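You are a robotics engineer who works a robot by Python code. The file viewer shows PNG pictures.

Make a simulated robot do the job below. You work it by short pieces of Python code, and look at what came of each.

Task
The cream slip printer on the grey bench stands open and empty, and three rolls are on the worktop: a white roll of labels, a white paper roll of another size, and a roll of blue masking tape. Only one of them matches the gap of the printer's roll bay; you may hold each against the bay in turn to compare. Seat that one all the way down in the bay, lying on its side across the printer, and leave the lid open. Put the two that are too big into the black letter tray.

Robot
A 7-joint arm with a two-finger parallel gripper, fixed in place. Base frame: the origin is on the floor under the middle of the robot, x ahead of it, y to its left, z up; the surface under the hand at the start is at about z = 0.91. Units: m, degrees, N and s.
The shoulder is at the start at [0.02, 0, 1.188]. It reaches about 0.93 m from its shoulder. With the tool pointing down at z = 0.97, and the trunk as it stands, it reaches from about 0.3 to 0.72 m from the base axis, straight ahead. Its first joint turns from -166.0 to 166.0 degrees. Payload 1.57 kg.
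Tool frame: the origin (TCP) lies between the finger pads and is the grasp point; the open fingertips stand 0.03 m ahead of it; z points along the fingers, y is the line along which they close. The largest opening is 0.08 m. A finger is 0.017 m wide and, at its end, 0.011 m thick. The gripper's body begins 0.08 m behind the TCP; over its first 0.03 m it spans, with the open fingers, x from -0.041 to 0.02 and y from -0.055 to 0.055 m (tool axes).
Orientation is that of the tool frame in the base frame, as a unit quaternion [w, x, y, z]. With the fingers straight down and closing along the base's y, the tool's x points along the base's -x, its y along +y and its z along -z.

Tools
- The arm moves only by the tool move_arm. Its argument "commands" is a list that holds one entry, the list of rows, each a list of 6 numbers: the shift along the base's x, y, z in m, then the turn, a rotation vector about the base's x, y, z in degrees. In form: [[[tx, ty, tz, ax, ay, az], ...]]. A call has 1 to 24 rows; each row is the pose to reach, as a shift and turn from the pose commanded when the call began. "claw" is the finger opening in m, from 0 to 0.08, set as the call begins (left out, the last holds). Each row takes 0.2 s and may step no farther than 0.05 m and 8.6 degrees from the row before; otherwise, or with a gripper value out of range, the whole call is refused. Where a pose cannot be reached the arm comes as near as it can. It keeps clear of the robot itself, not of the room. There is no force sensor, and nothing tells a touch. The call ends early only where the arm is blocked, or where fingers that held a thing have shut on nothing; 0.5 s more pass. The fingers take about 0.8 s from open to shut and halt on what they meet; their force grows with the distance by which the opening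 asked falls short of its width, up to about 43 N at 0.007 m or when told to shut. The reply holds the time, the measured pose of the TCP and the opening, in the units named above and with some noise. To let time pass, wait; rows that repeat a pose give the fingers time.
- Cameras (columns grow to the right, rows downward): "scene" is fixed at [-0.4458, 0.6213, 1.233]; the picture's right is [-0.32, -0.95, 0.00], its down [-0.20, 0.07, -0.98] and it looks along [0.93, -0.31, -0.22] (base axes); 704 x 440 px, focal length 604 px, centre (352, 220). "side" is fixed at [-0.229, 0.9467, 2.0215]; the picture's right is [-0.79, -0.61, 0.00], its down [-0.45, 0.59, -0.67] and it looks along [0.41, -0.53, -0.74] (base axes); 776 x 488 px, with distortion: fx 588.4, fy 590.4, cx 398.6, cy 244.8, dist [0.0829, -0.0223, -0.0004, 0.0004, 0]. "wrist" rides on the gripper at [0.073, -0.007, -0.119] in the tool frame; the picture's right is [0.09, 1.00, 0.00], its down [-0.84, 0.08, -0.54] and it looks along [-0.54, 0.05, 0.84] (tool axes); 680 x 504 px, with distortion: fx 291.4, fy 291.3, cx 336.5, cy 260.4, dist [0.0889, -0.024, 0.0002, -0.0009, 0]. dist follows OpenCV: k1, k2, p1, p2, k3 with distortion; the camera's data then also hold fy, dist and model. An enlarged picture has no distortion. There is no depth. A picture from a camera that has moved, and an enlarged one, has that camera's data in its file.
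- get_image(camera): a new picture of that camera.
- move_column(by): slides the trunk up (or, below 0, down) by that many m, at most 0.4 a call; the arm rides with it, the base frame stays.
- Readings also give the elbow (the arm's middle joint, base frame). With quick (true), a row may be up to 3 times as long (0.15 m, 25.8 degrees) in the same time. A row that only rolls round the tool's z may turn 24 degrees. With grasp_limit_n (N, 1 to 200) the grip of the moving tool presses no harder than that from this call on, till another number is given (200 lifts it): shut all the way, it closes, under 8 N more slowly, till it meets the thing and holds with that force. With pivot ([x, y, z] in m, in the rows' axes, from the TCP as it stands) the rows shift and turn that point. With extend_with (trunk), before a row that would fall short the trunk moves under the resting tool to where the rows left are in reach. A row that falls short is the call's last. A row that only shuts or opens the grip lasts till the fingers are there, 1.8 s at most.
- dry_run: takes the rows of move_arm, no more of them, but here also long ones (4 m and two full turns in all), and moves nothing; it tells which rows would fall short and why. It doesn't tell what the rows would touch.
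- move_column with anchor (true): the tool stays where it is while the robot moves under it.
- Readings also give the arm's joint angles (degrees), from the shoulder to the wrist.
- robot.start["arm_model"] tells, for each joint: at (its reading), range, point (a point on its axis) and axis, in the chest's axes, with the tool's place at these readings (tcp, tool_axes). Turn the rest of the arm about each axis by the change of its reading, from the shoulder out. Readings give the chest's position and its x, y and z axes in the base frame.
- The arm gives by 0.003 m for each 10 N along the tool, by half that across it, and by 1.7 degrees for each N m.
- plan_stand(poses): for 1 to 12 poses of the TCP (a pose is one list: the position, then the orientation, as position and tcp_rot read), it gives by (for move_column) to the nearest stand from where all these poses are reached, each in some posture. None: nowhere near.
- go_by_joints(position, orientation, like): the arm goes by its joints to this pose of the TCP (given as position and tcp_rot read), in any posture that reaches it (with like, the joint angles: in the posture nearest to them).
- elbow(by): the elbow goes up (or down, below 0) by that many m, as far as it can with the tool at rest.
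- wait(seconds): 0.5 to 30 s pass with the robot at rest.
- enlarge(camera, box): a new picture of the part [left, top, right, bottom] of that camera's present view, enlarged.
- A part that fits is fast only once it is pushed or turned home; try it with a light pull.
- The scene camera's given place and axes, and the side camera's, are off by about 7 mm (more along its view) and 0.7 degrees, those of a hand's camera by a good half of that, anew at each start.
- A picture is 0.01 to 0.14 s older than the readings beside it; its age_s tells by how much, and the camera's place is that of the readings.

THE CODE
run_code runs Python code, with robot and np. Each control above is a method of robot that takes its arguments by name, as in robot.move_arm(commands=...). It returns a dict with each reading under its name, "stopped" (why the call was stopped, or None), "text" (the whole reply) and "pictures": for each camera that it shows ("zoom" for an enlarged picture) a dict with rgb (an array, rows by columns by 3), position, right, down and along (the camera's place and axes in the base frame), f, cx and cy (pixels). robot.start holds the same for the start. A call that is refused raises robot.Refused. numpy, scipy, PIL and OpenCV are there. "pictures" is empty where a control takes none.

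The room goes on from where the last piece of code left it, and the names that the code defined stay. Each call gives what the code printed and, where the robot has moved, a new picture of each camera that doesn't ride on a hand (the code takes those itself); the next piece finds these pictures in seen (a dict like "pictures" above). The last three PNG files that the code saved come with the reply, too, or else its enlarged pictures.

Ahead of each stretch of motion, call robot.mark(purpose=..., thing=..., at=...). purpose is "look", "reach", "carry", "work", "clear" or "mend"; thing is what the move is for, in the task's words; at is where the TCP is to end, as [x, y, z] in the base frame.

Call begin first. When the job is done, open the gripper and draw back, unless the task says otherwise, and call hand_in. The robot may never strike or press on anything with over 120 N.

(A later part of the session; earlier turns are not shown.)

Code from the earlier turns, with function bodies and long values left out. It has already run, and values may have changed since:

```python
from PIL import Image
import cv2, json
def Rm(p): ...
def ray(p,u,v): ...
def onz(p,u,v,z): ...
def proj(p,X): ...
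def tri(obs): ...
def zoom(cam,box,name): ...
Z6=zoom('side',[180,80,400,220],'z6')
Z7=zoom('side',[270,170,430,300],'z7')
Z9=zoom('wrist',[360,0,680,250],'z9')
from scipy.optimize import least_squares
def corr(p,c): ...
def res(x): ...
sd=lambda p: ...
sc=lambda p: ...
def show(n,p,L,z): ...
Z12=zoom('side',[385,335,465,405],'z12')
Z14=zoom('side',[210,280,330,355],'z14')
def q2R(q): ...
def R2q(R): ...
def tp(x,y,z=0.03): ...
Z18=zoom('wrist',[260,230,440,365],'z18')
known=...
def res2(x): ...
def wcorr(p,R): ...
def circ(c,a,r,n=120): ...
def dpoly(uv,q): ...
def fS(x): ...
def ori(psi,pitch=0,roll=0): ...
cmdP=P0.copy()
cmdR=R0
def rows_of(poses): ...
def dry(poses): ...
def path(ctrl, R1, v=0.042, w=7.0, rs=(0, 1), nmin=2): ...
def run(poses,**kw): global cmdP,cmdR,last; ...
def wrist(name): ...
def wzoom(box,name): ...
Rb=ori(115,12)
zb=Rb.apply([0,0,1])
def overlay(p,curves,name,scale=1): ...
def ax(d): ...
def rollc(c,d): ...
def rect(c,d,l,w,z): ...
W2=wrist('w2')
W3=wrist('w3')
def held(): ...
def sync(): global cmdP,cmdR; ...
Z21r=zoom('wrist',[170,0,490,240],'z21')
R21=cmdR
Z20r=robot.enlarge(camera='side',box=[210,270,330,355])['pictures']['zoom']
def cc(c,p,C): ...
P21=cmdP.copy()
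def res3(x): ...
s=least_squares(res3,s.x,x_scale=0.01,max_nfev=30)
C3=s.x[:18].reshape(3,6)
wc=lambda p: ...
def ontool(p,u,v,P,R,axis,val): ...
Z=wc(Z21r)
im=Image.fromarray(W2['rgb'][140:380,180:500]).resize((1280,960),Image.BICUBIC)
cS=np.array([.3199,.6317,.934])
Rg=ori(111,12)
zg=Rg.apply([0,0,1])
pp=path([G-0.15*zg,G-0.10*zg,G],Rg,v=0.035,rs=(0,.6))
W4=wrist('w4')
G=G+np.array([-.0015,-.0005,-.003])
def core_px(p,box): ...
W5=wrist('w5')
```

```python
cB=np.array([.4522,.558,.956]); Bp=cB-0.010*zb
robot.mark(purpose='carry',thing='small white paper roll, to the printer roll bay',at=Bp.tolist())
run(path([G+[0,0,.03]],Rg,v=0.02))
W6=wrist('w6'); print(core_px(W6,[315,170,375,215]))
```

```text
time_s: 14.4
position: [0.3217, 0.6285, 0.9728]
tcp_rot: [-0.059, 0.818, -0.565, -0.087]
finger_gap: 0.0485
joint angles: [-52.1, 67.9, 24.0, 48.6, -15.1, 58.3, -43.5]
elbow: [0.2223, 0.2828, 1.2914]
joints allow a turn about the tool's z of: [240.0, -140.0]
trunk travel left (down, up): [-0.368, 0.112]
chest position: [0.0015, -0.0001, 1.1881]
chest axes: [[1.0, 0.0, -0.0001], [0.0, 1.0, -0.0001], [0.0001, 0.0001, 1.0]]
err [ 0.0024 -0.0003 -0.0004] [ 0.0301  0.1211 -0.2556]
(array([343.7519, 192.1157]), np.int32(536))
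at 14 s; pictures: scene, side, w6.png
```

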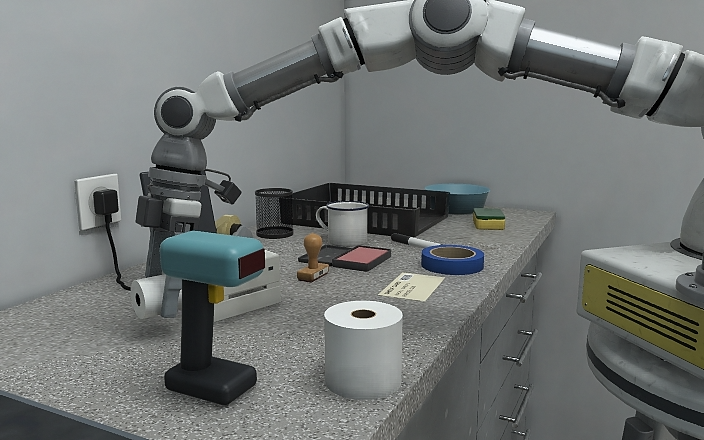

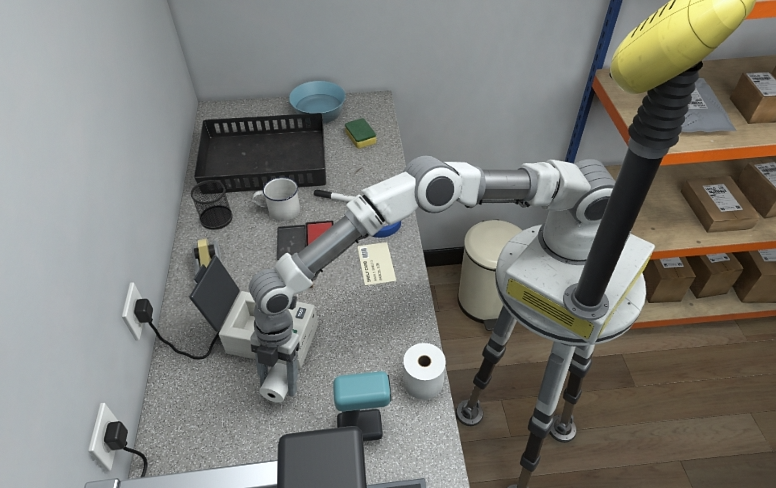

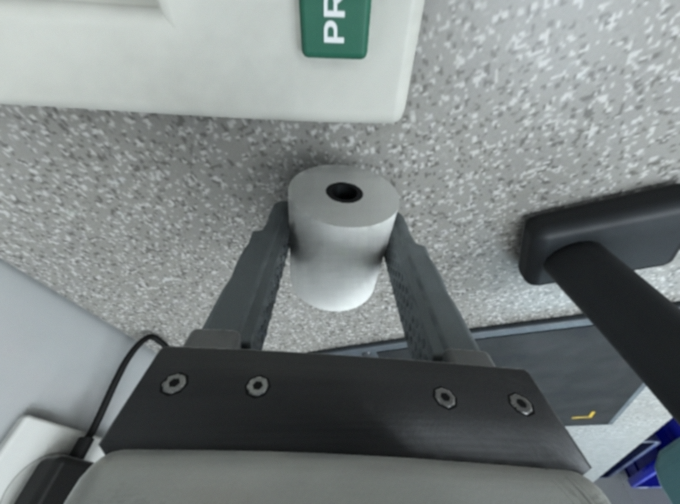

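```python
above=np.array([Bp[0],Bp[1],1.035])
pp=path([cmdP+[0,0,.125],above+[-.015,.008,.06],above],Rb,v=0.036,rs=(.1,.9))
for P,R in pp: print(P)
run(pp)
W7=wrist('w7'); print(core_px(W7,[315,170,375,215]))
def held(): return np.array(last['position'])+0.010*cmdR.apply([0,0,1])
Z25=wzoom([200,110,480,320],'z25')
overlay(Z25,rollc(held(),115)+[rect(cB,25,.0855,.064,.983),rect(cB,25,.0855,.064,.931)],'w7o',2)
Z26=sd(zoom('side',[210,270,330,355],'z26'))
```

```text
[0.3195 0.6287 0.981 ]
[0.3221 0.6273 1.004 ]
[0.333  0.6213 1.0357]
[0.3534 0.6103 1.0604]
[0.3808 0.5953 1.0735]
[0.4106 0.5791 1.0737]
[0.4378 0.5644 1.0601]
[0.4507 0.5574 1.0422]
[0.4531 0.5561 1.035 ]
time_s: 16.7
position: [0.4529, 0.5553, 1.0352]
tcp_rot: [-0.057, 0.839, -0.534, -0.086]
finger_gap: 0.0485
joint angles: [-41.2, 68.8, 25.8, 35.4, -14.0, 73.0, -61.5]
elbow: [0.2676, 0.2408, 1.2915]
joints allow a turn about the tool's z of: [240.0, -120.0]
trunk travel left (down, up): [-0.368, 0.112]
chest position: [0.0014, -0.0002, 1.1881]
chest axes: [[1.0, 0.0, 0.0], [0.0, 1.0, 0.0], [0.0, 0.0, 1.0]]
err [-0.0002 -0.0008  0.0002] [-0.0496 -0.2633  0.0259]
(array([343.9019, 192.2038]), np.int32(520))
at 17 s; pictures: scene, side, z25.png, w7o.png, z26.png
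```

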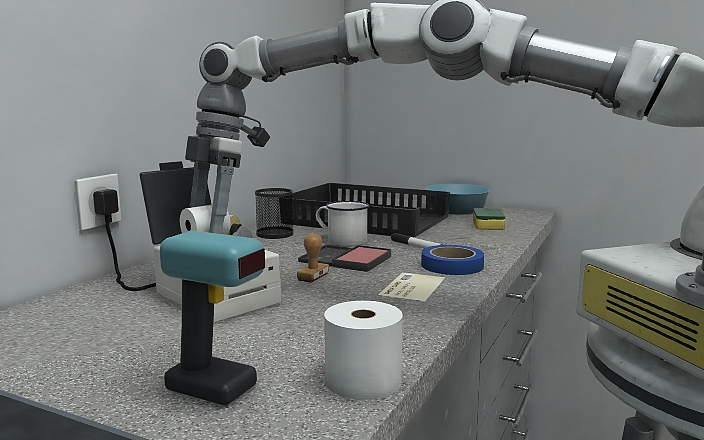

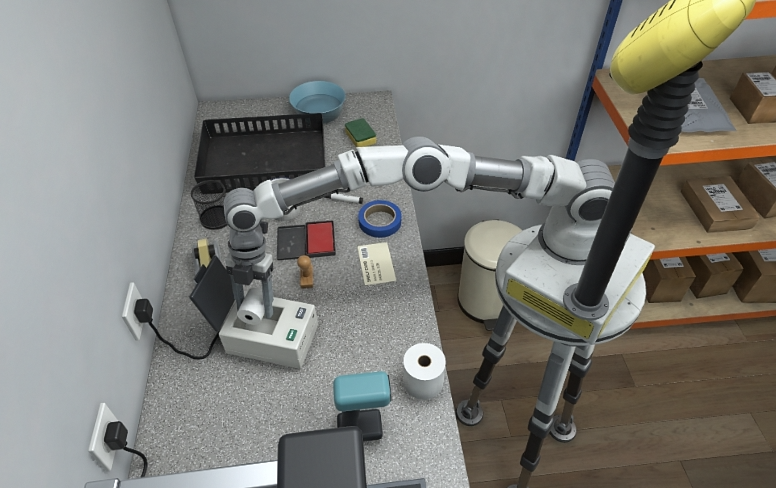

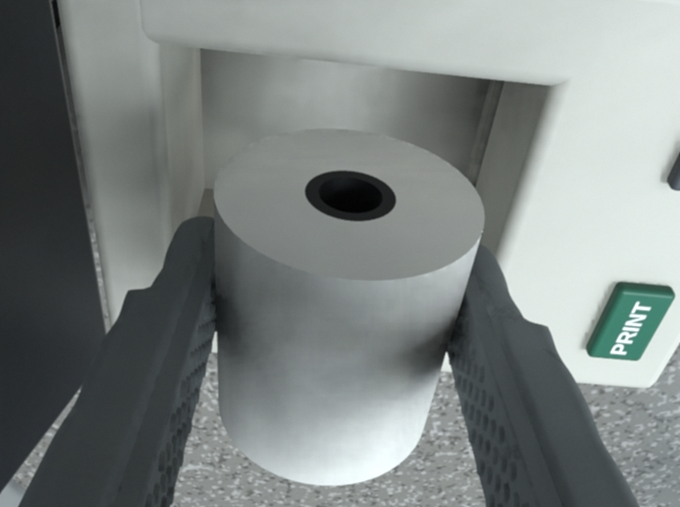

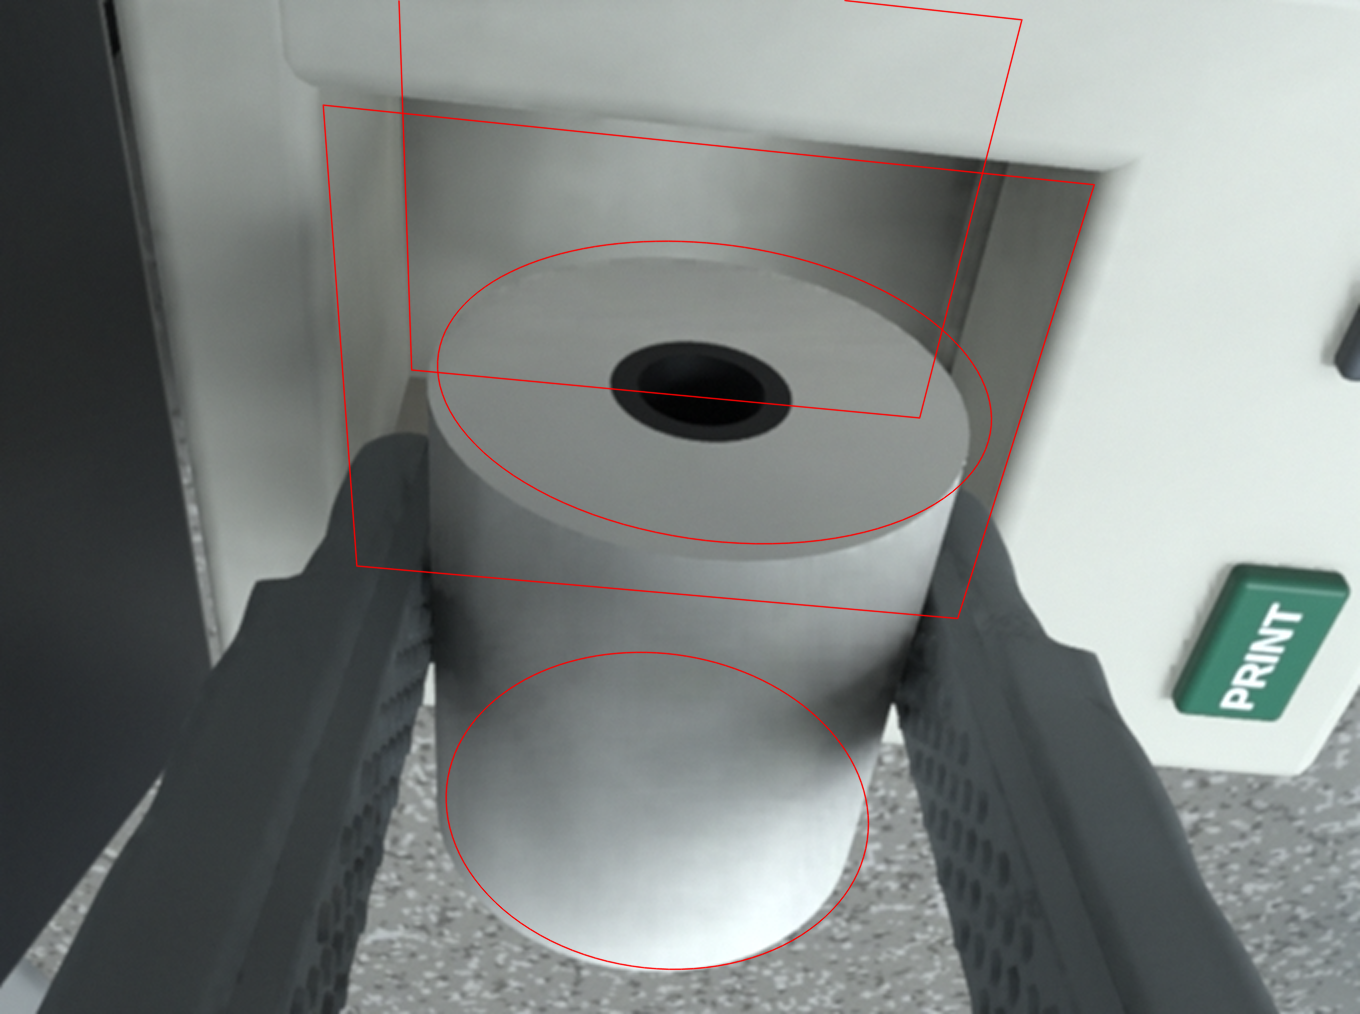

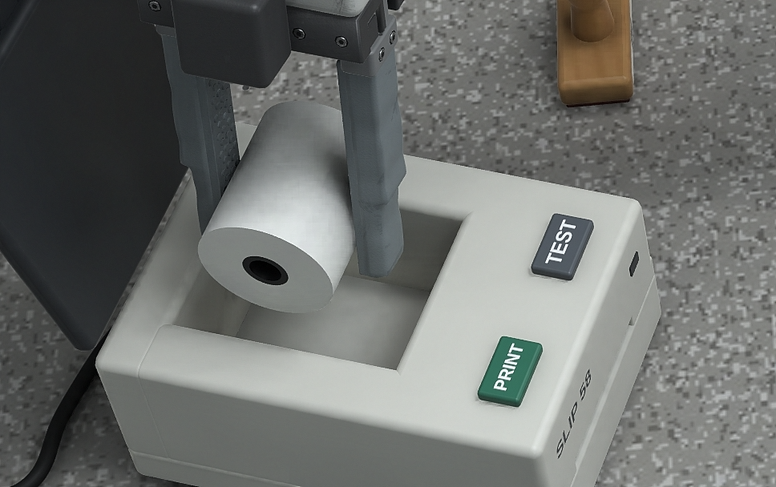

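```python
Bt=Bp-0.0016*ax(115)-0.0012*ax(25); Bt[2]=0.9645
robot.mark(purpose='carry',thing='small white paper roll, down into the roll bay',at=Bt.tolist())
run(path([[Bt[0],Bt[1],1.02],Bt],Rb,v=0.018))
W8=wrist('w8'); print(core_px(W8,[315,170,375,215]))
Z27=wzoom([170,110,510,370],'z27')
Z28=sd(zoom('side',[210,270,330,355],'z28'))
```

```text
time_s: 18.3
position: [0.4537, 0.5547, 0.9655]
tcp_rot: [-0.058, 0.839, -0.534, -0.086]
finger_gap: 0.0485
joint angles: [-40.6, 73.1, 25.2, 38.8, -14.4, 65.5, -62.2]
elbow: [0.2783, 0.241, 1.2659]
joints allow a turn about the tool's z of: [250.0, -120.0]
trunk travel left (down, up): [-0.368, 0.112]
chest position: [0.0013, -0.0003, 1.1882]
chest axes: [[1.0, 0.0, 0.0001], [0.0, 1.0, 0.0001], [-0.0001, -0.0001, 1.0]]
err [0.001  0.0005 0.001 ] [ 0.0465 -0.3246  0.0158]
Traceback (most recent call last):
  File "code22", line 5, in <module>
    W8=wrist('w8'); print(core_px(W8,[315,170,375,215]))
                          ~~~~~~~^^^^^^^^^^^^^^^^^^^^^^
  File "code19", line 6, in core_px
    g=p['rgb'][box[1]:box[3],box[0]:box[2]].mean(2); m=g<60; n,l,st,ce=cv2.connectedComponentsWithStats(m.astype(np.uint8)); i=1+np.argmax(st[1:,4]); return ce[i]+box[:2],st[i,4]
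                                                                                                                                 ~~~~~~~~~^^^^^^^^^^
ValueError: attempt to get argmax of an empty sequence
at 18 s; pictures: scene, side, w8.png
```

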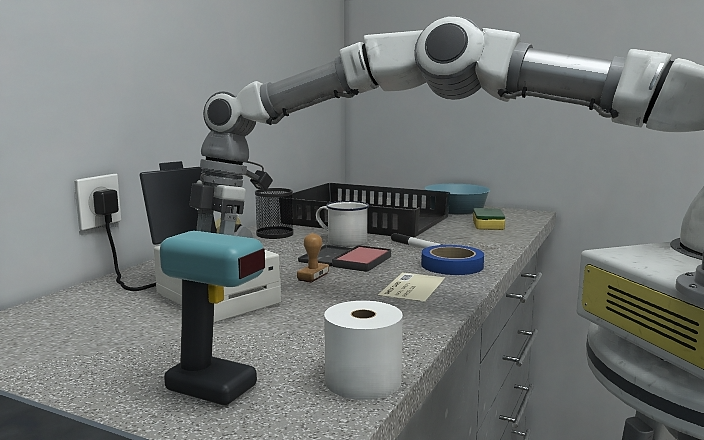

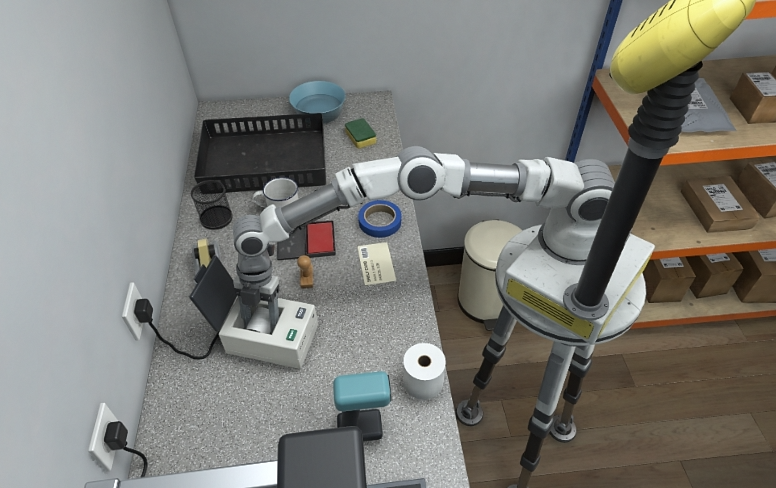

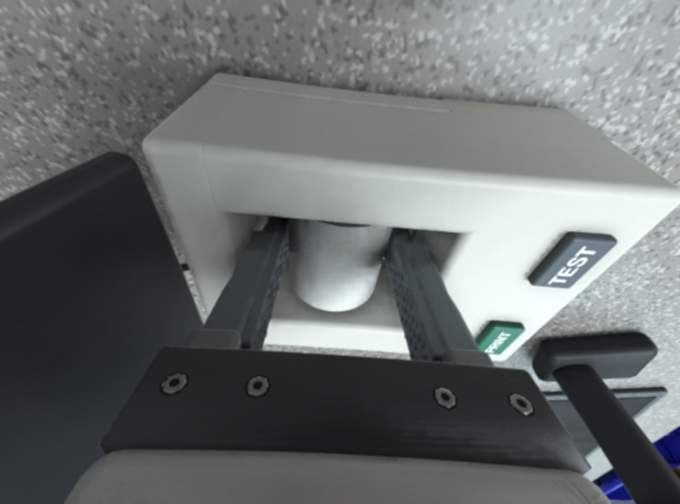

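```python
Z27=wzoom([190,160,490,385],'z27')
overlay(Z27,rollc(held(),115)+[rect(cB,25,.0855,.066,.983),rect(cB,25,.0855,.066,.931)],'w8o',2)
Z28=sd(zoom('side',[210,270,330,355],'z28'))
d=held()-cB; print(d@ax(25),d@ax(115),d[2])
```

```text
-3.5178583189348885e-05 -0.001545626181654483 -0.0002814760073379663
at 18 s; pictures: z27.png, w8o.png, z28.png
```

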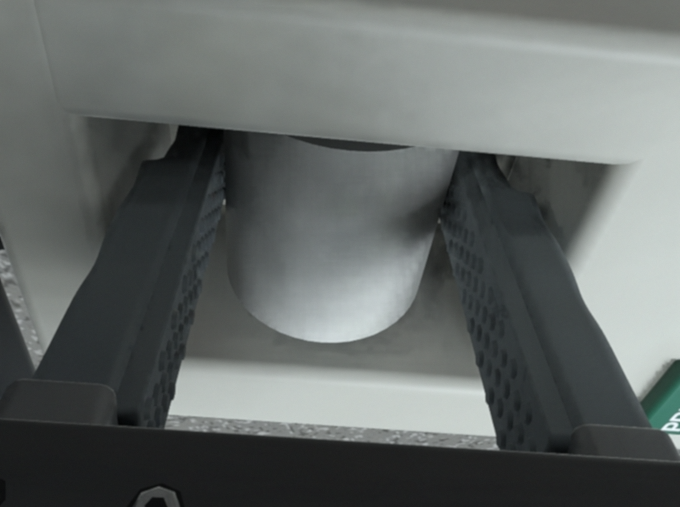

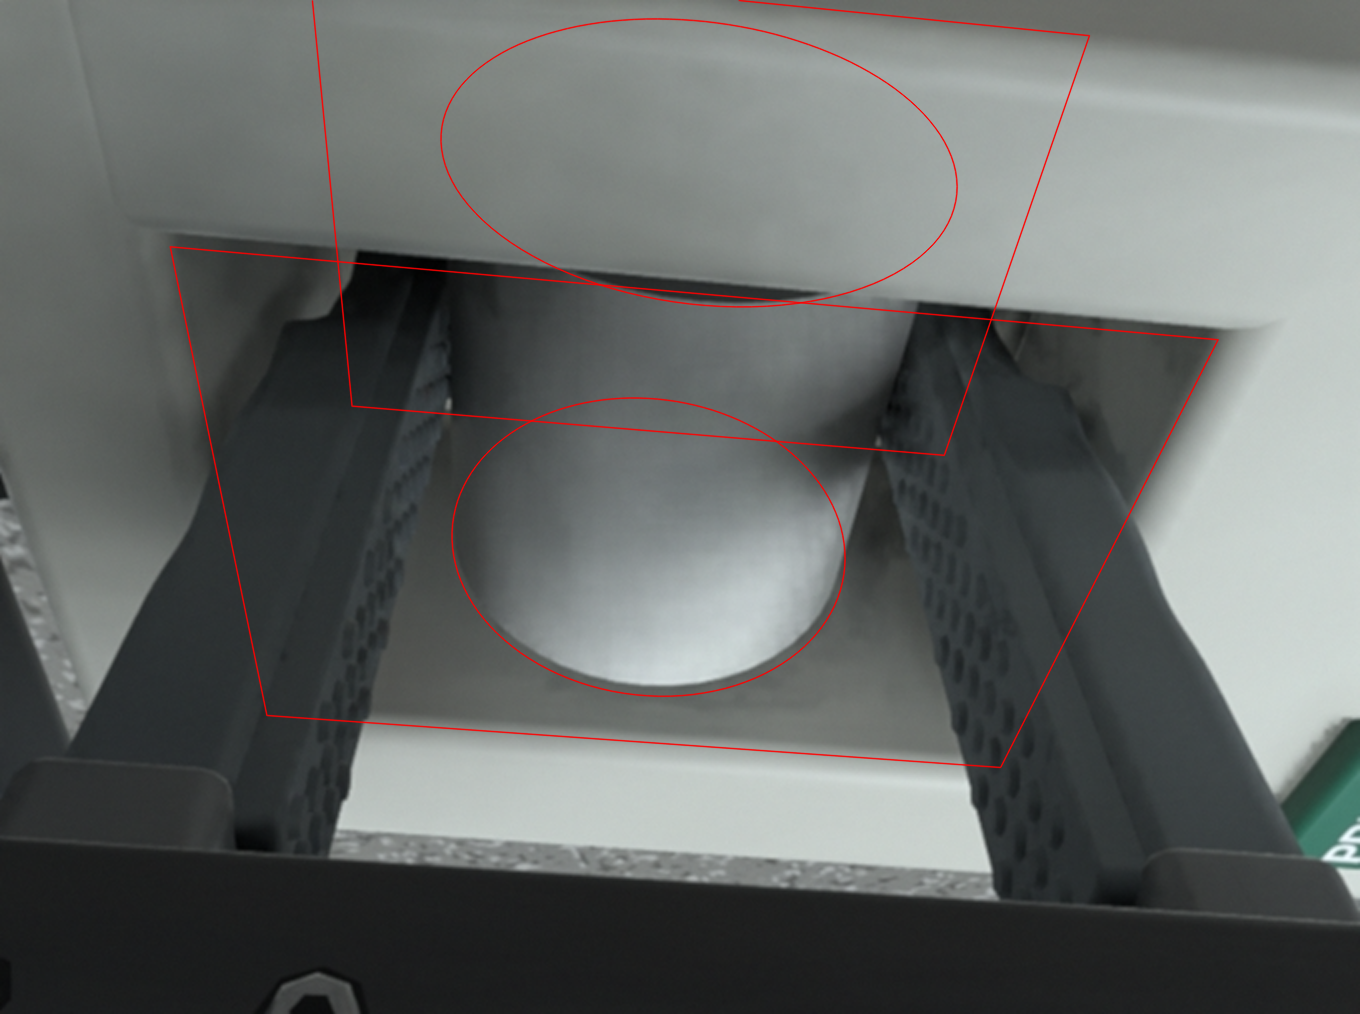

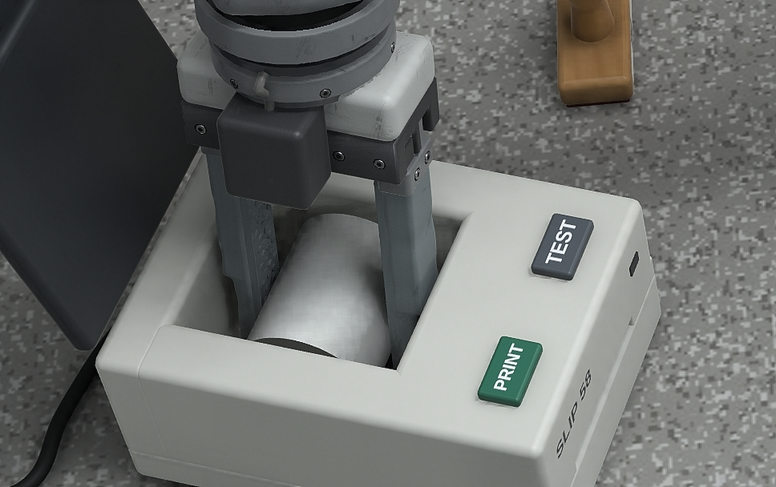

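```python
up=cmdP-0.085*zb
robot.mark(purpose='clear',thing='small white paper roll, seated in the bay',at=up.tolist())
run([(cmdP.copy(),Rb)],claw=0.0545)
run(path([up],Rb,v=0.028))
Z29=wzoom([190,100,490,325],'z29')
overlay(Z29,rollc(cB,115)+[rect(cB,25,.0855,.066,.983),rect(cB,25,.0855,.066,.931)],'w9o',2)
Z30=sd(zoom('side',[210,270,330,355],'z30'))
```

```text
time_s: 18.9
position: [0.4529, 0.5541, 0.9642]
tcp_rot: [-0.058, 0.839, -0.534, -0.086]
finger_gap: 0.0547
joint angles: [-40.6, 73.2, 25.2, 38.8, -14.4, 65.4, -62.3]
elbow: [0.2787, 0.2424, 1.2608]
joints allow a turn about the tool's z of: [250.0, -120.0]
trunk travel left (down, up): [-0.368, 0.112]
chest position: [0.0014, -0.0002, 1.1881]
chest axes: [[1.0, 0.0, 0.0], [0.0, 1.0, 0.0], [0.0, 0.0, 1.0]]
err [ 0.0002 -0.0001 -0.0003] [ 0.0465 -0.3246  0.0158]
time_s: 20.6
position: [0.4605, 0.5395, 1.0467]
tcp_rot: [-0.057, 0.839, -0.534, -0.087]
finger_gap: 0.0547
joint angles: [-38.7, 65.6, 26.0, 40.2, -13.3, 71.7, -62.4]
elbow: [0.2752, 0.2276, 1.3062]
joints allow a turn about the tool's z of: [250.0, -120.0]
trunk travel left (down, up): [-0.368, 0.112]
chest position: [0.0014, -0.0002, 1.1881]
chest axes: [[1.0, 0.0, 0.0], [0.0, 1.0, 0.0], [0.0, 0.0, 1.0]]
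err [ 0.0004  0.0014 -0.0009] [ 0.0116 -0.1672  0.0323]
at 21 s; pictures: scene, side, z29.png, w9o.png, z30.png
```

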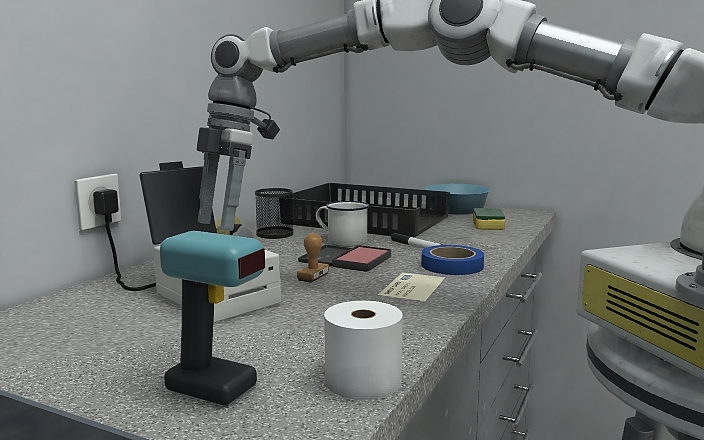

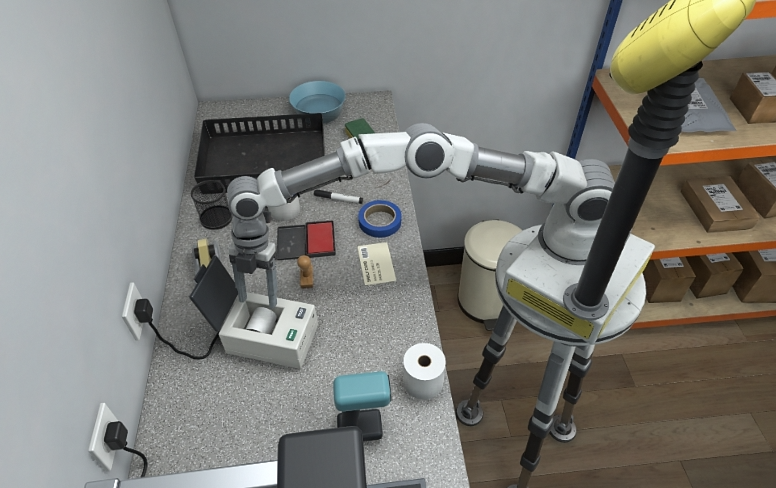

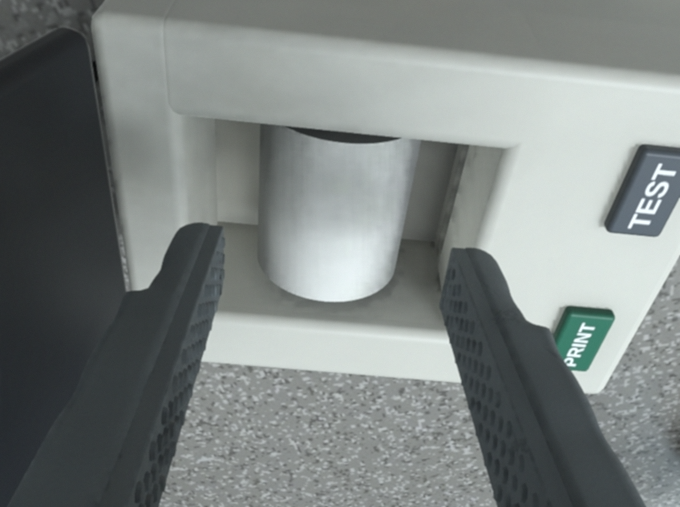

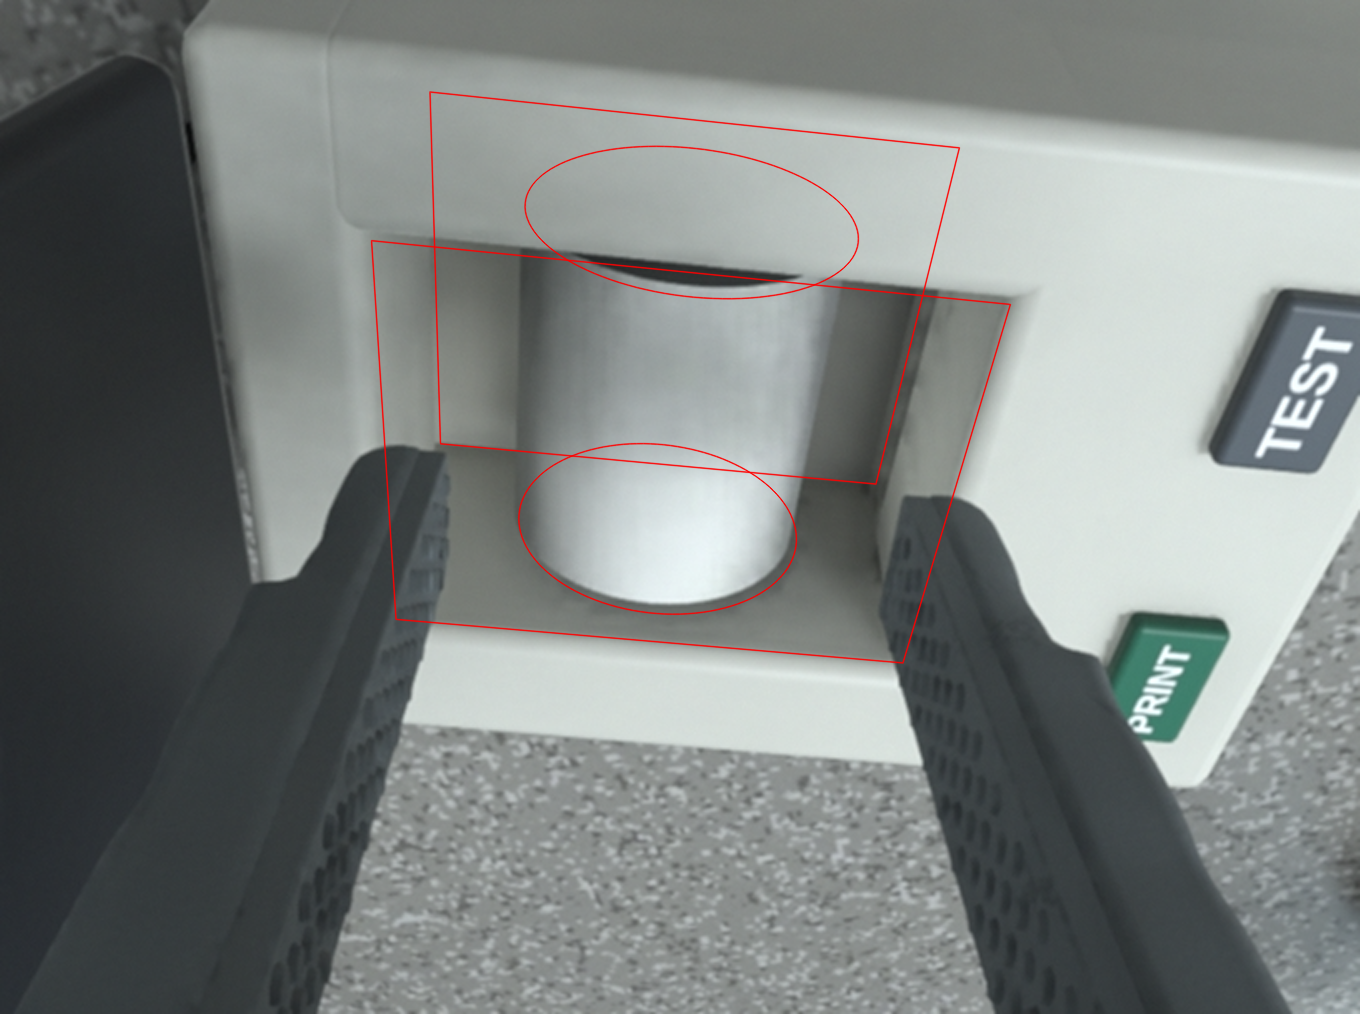

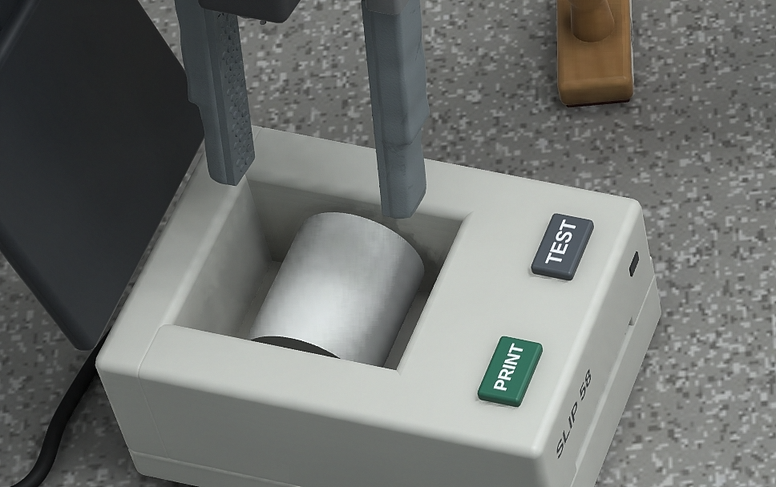

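```python
print('tray');TR=show('tray',sd(Z6),[(507,306),(497,115),(87,141),(55,338)],0.972)
show('ret',wc(Z18),[(465,106),(407,140),(72,357),(35,383)],0.972)
show('lip',wc(Z18),[(400,82),(92,285)],0.92)
show('tape',sd(Z7),[(419,168),(500,112),(581,168),(500,226)],0.933)
show('tape w',wc(Z9),[(86,205),(150,125),(217,190),(150,271)],0.933)
show('core',sd(Z12),[(341,182),(385,144),(429,183),(385,221)],0.989)
def ok(P,R): return robot.dry_run(commands=[rows_of([(np.array([.45,.3,1.12]),ori(100)),(P+[-.03,0,.08],R),(P,R)])])['text']
for cx,cy in[(.77,.108),(.78,.113)]:
  for rho in(4,6,8,10):
    R=ori(98,0,-rho); P=np.array([cx,cy,.912+.0417*np.sin(np.radians(rho))])-R.apply([0,-.0254,.08])
    print(cx,rho,P,ok(P,R))
```

```text
tray
tray 
 [[ 0.6826  0.1068  0.972 ]
 [ 0.859  -0.0707  0.972 ]
 [ 1.104   0.169   0.972 ]
 [ 0.9266  0.3459  0.972 ]] [0.2502 0.3428 0.2505 0.3416] [ -45.1807   44.3735  135.0751 -135.5845] mean [0.8931 0.1378 0.972 ]
ret 
 [[ 0.6821  0.1073  0.972 ]
 [ 0.7008  0.0865  0.972 ]
 [ 0.8389 -0.0524  0.972 ]
 [ 0.8581 -0.0704  0.972 ]] [0.0279 0.1959 0.0263 0.2501] [-48.0643 -45.1618 -43.0674 134.7344] mean [0.77   0.0177 0.972 ]
lip 
 [[ 0.7043  0.0886  0.92  ]
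 [ 0.8401 -0.0507  0.92  ]] [0.1945 0.1945] [-45.7315 134.2685] mean [0.7722 0.019  0.92  ]
tape 
 [[0.5228 0.1567 0.933 ]
 [0.5143 0.0787 0.933 ]
 [0.4349 0.0875 0.933 ]
 [0.4438 0.1649 0.933 ]] [0.0784 0.0799 0.0779 0.0794] [-96.2078 173.6756  83.3858  -5.9426] mean [0.4789 0.122  0.933 ]
tape w 
 [[0.4839 0.0843 0.933 ]
 [0.4411 0.1123 0.933 ]
 [0.4688 0.1596 0.933 ]
 [0.5165 0.1315 0.933 ]] [0.0511 0.0548 0.0554 0.0574] [ 146.825    59.5995  -30.5005 -124.6829] mean [0.4776 0.1219 0.933 ]
core 
 [[0.1224 0.4352 0.989 ]
 [0.12   0.4175 0.989 ]
 [0.1026 0.4201 0.989 ]
 [0.1051 0.4376 0.989 ]] [0.0179 0.0176 0.0177 0.0174] [-97.8273 171.5852  81.775   -7.9942] mean [0.1125 0.4276 0.989 ]
0.77 4 [0.7394 0.1037 0.9929] would fall short: row 3 (row 3: the arm is stretched; short by 0.029 m and 0.0 degrees; no clear posture reaches the last pose from here; it does with the tool turned by [4.0, -30.0, 0.0] degrees about the base axes; with extend_with the robot looks for a place from which the rows are in reach)
0.77 6 [0.7367 0.1033 0.9933] every row is in reach
0.77 8 [0.7341 0.1029 0.9935] every row is in reach
0.77 10 [0.7315 0.1026 0.9936] every row is in reach
0.78 4 [0.7494 0.1087 0.9929] would fall short: row 3 (row 3: the arm is stretched; short by 0.064 m and 0.0 degrees; no clear posture reaches the last pose from here; it does with the tool turned by [4.0, -30.0, 0.0] degrees about the base axes; with extend_with the robot looks for a place from which the rows are in reach)
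0.78 6 [0.7467 0.1083 0.9933] would fall short: row 3 (row 3: the arm is stretched; short by 0.028 m and 0.0 degrees; no clear posture reaches the last pose from here; it does with the tool turned by [4.0, -30.0, 0.0] degrees about the base axes; with extend_with the robot looks for a place from which the rows are in reach)
0.78 8 [0.7441 0.1079 0.9935] every row is in reach
0.78 10 [0.7415 0.1076 0.9936] every row is in reach
at 21 s; pictures: scene, side
```

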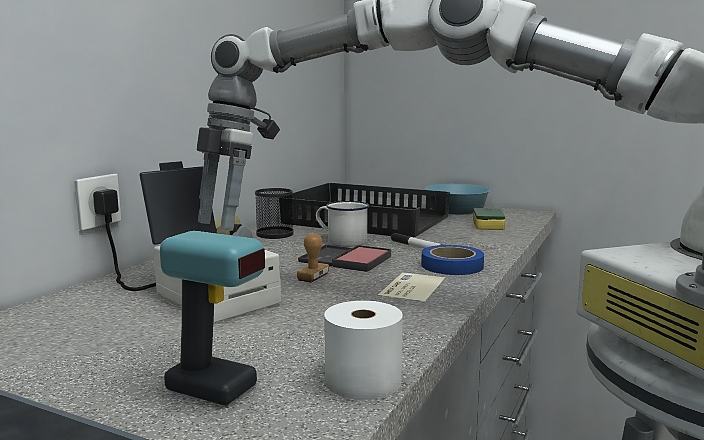

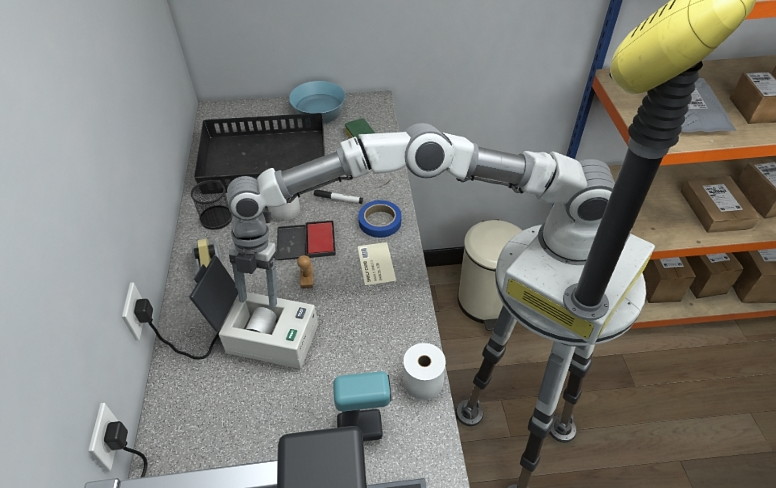

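```python
cL=np.array([.1125,.4276,.989]); RL=ori(110); GL=cL+RL.apply([0,.0265,0]); preL=GL+[0,0,.052]
robot.mark(purpose='reach',thing='big white roll',at=GL.tolist())
pp=path([cmdP+[-.03,-.04,.07],preL+[.03,-.01,.09],preL],RL,rs=(0,.85))
print(np.array([P for P,R in pp]))
run(pp,claw=0.043)
Z31r=zoom('wrist',[190,90,450,285],'z31')
Z32r=zoom('scene',[310,250,430,335],'z32')
Z33r=zoom('side',[375,310,485,395],'z33')
```

```text
[[0.4562 0.5339 1.0545]
 [0.4381 0.5219 1.0703]
 [0.4051 0.506  1.0852]
 [0.3694 0.4918 1.0947]
 [0.3326 0.4786 1.1006]
 [0.2951 0.4662 1.1037]
 [0.2573 0.4546 1.1042]
 [0.2193 0.4438 1.102 ]
 [0.1814 0.4338 1.0965]
 [0.1441 0.4252 1.0865]
 [0.1094 0.419  1.0688]
 [0.0912 0.4179 1.0492]
 [0.0876 0.4185 1.041 ]]
time_s: 23.5
position: [0.0863, 0.4182, 1.0403]
tcp_rot: [0.001, 0.819, -0.574, 0.0]
finger_gap: 0.0431
joint angles: [-58.9, 26.3, 26.5, 115.8, -17.3, 41.8, -13.9]
elbow: [0.1004, 0.1685, 1.4996]
joints allow a turn about the tool's z of: [140.0, -200.0]
trunk travel left (down, up): [-0.368, 0.112]
chest position: [0.0014, -0.0001, 1.1881]
chest axes: [[1.0, 0.0, 0.0], [0.0, 1.0, -0.0001], [0.0, 0.0001, 1.0]]
err [-0.0013 -0.0003 -0.0007] [-0.0939  0.0657 -0.0497]
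at 24 s; pictures: scene, side, z31.png, z32.png, z33.png
```

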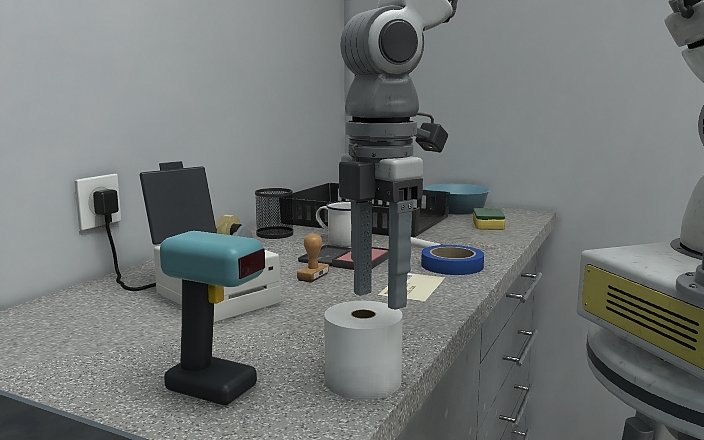

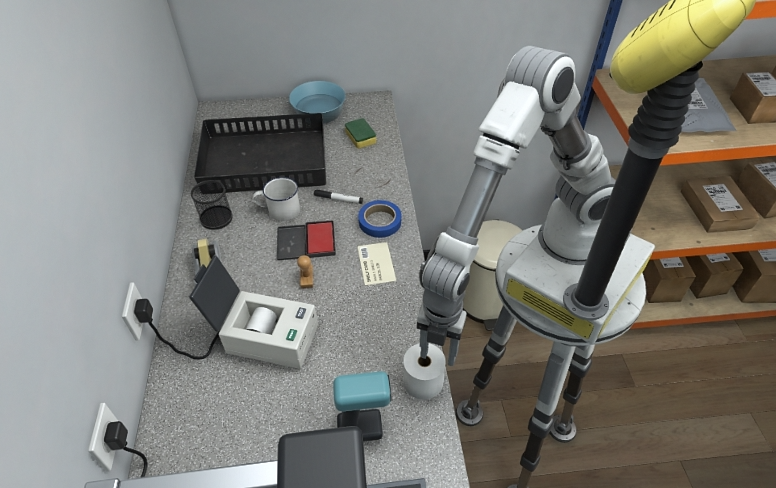

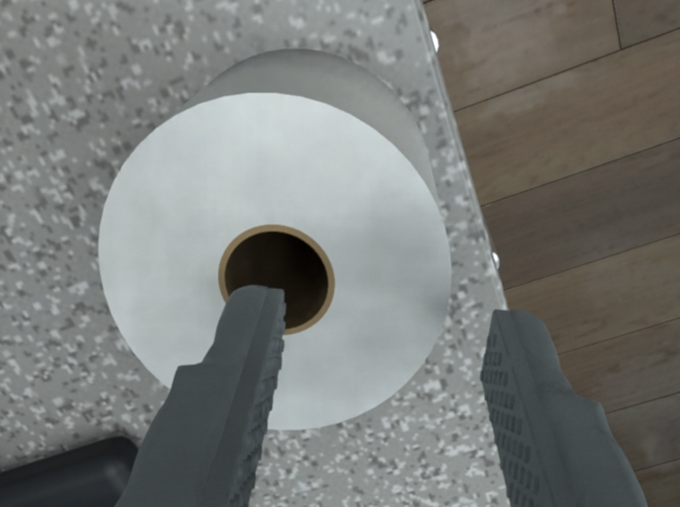

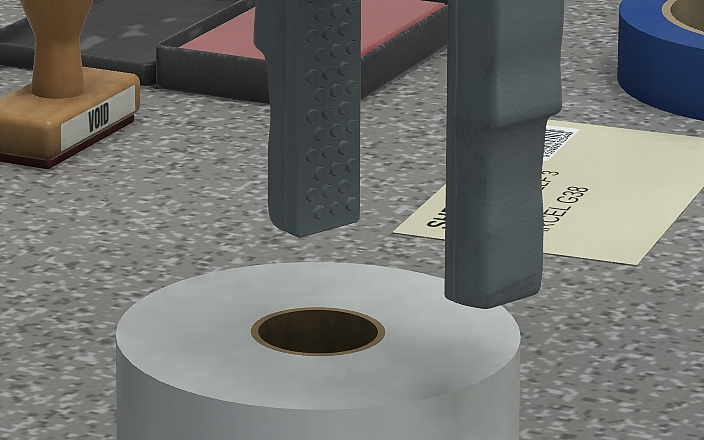

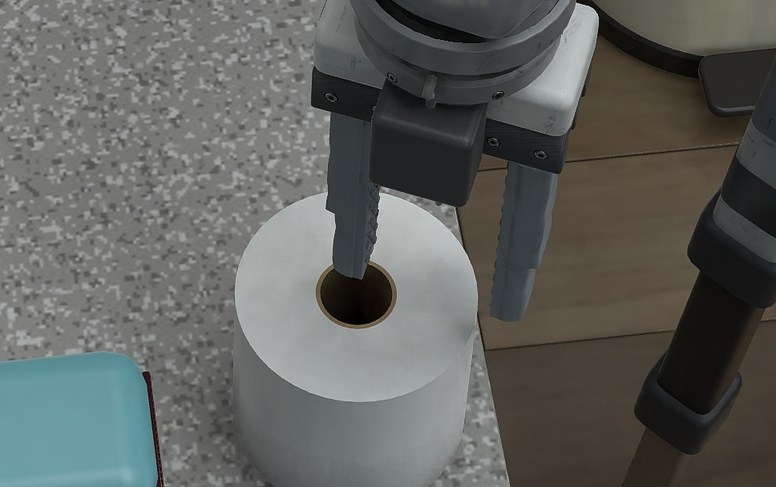

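```python
Zw=wcorr(Z31r,cmdR); Zs=sc(Z32r); Zd=sd(Z33r)
Pn=np.array(last['position'])
def T(x,y,z=.03): return Pn+cmdR.apply([x,y,z])
g=.0431/2
# local image offsets from the finger corners, then triangulate the core
offw=np.mean([proj(Zw,T(.0085,-g))[0]-[284,289],proj(Zw,T(.0085,g))[0]-[494,310]],0)
offs=np.mean([proj(Zs,T(.0085,-g))[0]-[360,220],proj(Zs,T(-.0085,-g))[0]-[300,238],proj(Zs,T(-.0085,g))[0]-[444,299]],0)
offd=np.mean([proj(Zd,T(-.0085,-g))[0]-[363,280],proj(Zd,T(-.0085,g))[0]-[490,317]],0)
print(offw,offs,offd)
e=cv2.fitEllipse(np.array([[219,272],[273,225],[334,281],[310,325],[232,243],[315,243],[287,333],[222,295]],np.float32)); print(e)
X,r=tri([(Zw,*(np.array(e[0])+offw+[0,1])),(Zs,*(np.array([318,331])+offs)),(Zd,*(np.array([356.5,294])+offd))])
print(X,r,'core in tool',cmdR.inv().apply(X-Pn))
```

```text
[6.7875 4.477 ] [ 4.3705 12.0666] [4.6552 5.7132]
((276.172607421875, 279.5453186035156), (106.41992950439453, 116.33779907226562), 112.77252197265625)
[0.111  0.4267 0.9863] [0.0003, 0.0004, 0.0005] core in tool [ 0.0004 -0.0261  0.054 ]
at 24 s; pictures: none, as the robot has not moved
```

```python
GL=cmdP+[0,0,-.0535]+cmdR.apply([.0003,.0005,0])
run(path([GL],RL,v=0.016))
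Z34r=zoom('wrist',[150,100,450,325],'z34')
Z35r=zoom('scene',[280,280,460,410],'z35')
```

```text
time_s: 25.0
position: [0.0868, 0.4179, 0.9869]
tcp_rot: [0.0, 0.819, -0.573, 0.0]
finger_gap: 0.0431
joint angles: [-61.9, 32.5, 22.9, 117.2, -21.8, 34.4, -10.2]
elbow: [0.1124, 0.2013, 1.4759]
joints allow a turn about the tool's z of: [200.0, -200.0]
trunk travel left (down, up): [-0.368, 0.112]
chest position: [0.0014, -0.0002, 1.1881]
chest axes: [[1.0, 0.0, 0.0], [0.0, 1.0, 0.0], [0.0, 0.0, 1.0]]
err [-0.0004 -0.0002 -0.0006] [-0.      0.      0.0441]
at 25 s; pictures: scene, side, z34.png, z35.png
```

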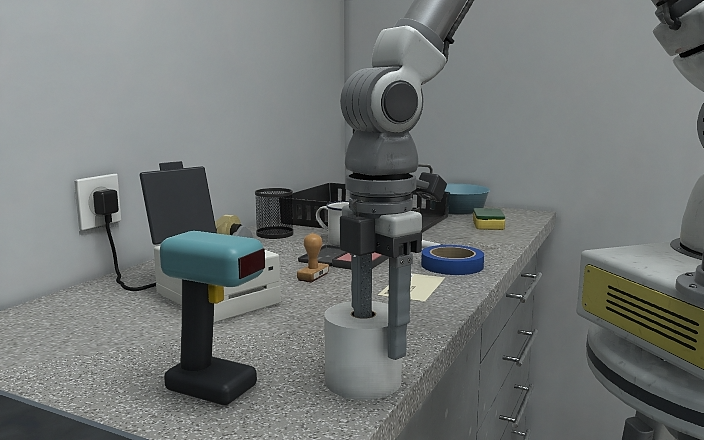

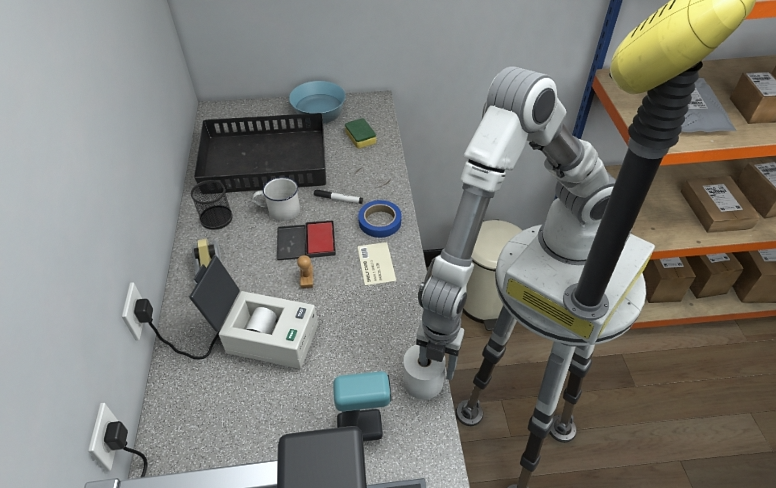

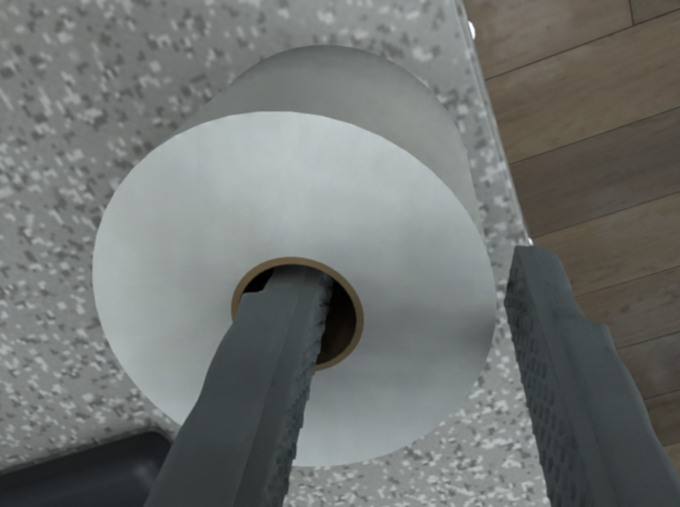

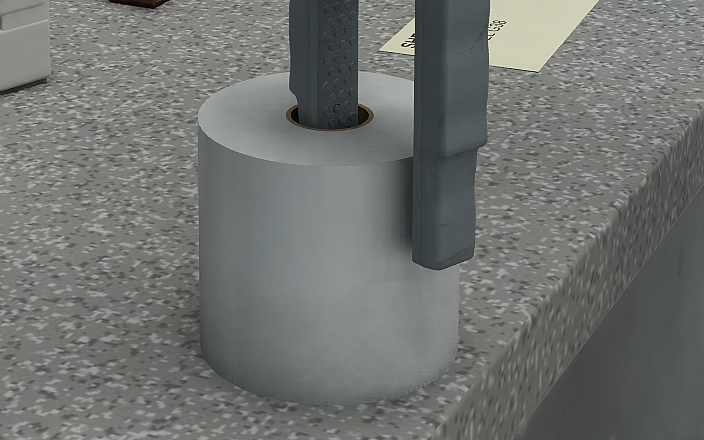

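```python
run([(GL,RL)],claw=0.0,grasp_limit_n=38)
GLm=np.array(last['position'])
Z36r=zoom('wrist',[150,100,450,325],'z36')
RT=ori(98,0,-9); PT=np.array([.78,.112,.912+.0417*np.sin(np.radians(9))])-RT.apply([0,-.0254,.078])
robot.mark(purpose='carry',thing='big white roll, to the black letter tray',at=PT.tolist())
run(path([GL+[.004,.002,.025]],RL,v=0.015))
Z37r=zoom('wrist',[150,100,450,325],'z37')
Z38r=zoom('scene',[280,260,460,410],'z38')
```

```text
time_s: 25.9
position: [0.0868, 0.4179, 0.987]
tcp_rot: [0.0, 0.819, -0.573, 0.0]
finger_gap: 0.0324
joint angles: [-61.9, 32.5, 22.9, 117.2, -21.8, 34.4, -10.2]
elbow: [0.1124, 0.2013, 1.4759]
joints allow a turn about the tool's z of: [200.0, -200.0]
trunk travel left (down, up): [-0.368, 0.112]
chest position: [0.0014, -0.0002, 1.1881]
chest axes: [[1.0, 0.0, 0.0], [0.0, 1.0, 0.0], [0.0, 0.0, 1.0]]
err [-0.0004 -0.0002 -0.0005] [-0.     -0.      0.0441]
time_s: 26.8
position: [0.0924, 0.4183, 1.012]
tcp_rot: [0.001, 0.819, -0.573, -0.001]
finger_gap: 0.032
joint angles: [-59.7, 29.8, 24.9, 116.3, -19.7, 38.0, -12.6]
elbow: [0.1117, 0.1832, 1.4838]
joints allow a turn about the tool's z of: [220.0, -200.0]
trunk travel left (down, up): [-0.368, 0.112]
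chest position: [0.0015, 0.0, 1.1881]
chest axes: [[1.0, 0.0, -0.0001], [0.0, 1.0, -0.0002], [0.0001, 0.0002, 1.0]]
err [ 0.0012 -0.0018 -0.0005] [-0.0282  0.1597  0.0441]
at 27 s; pictures: scene, side, z36.png, z37.png, z38.png
```

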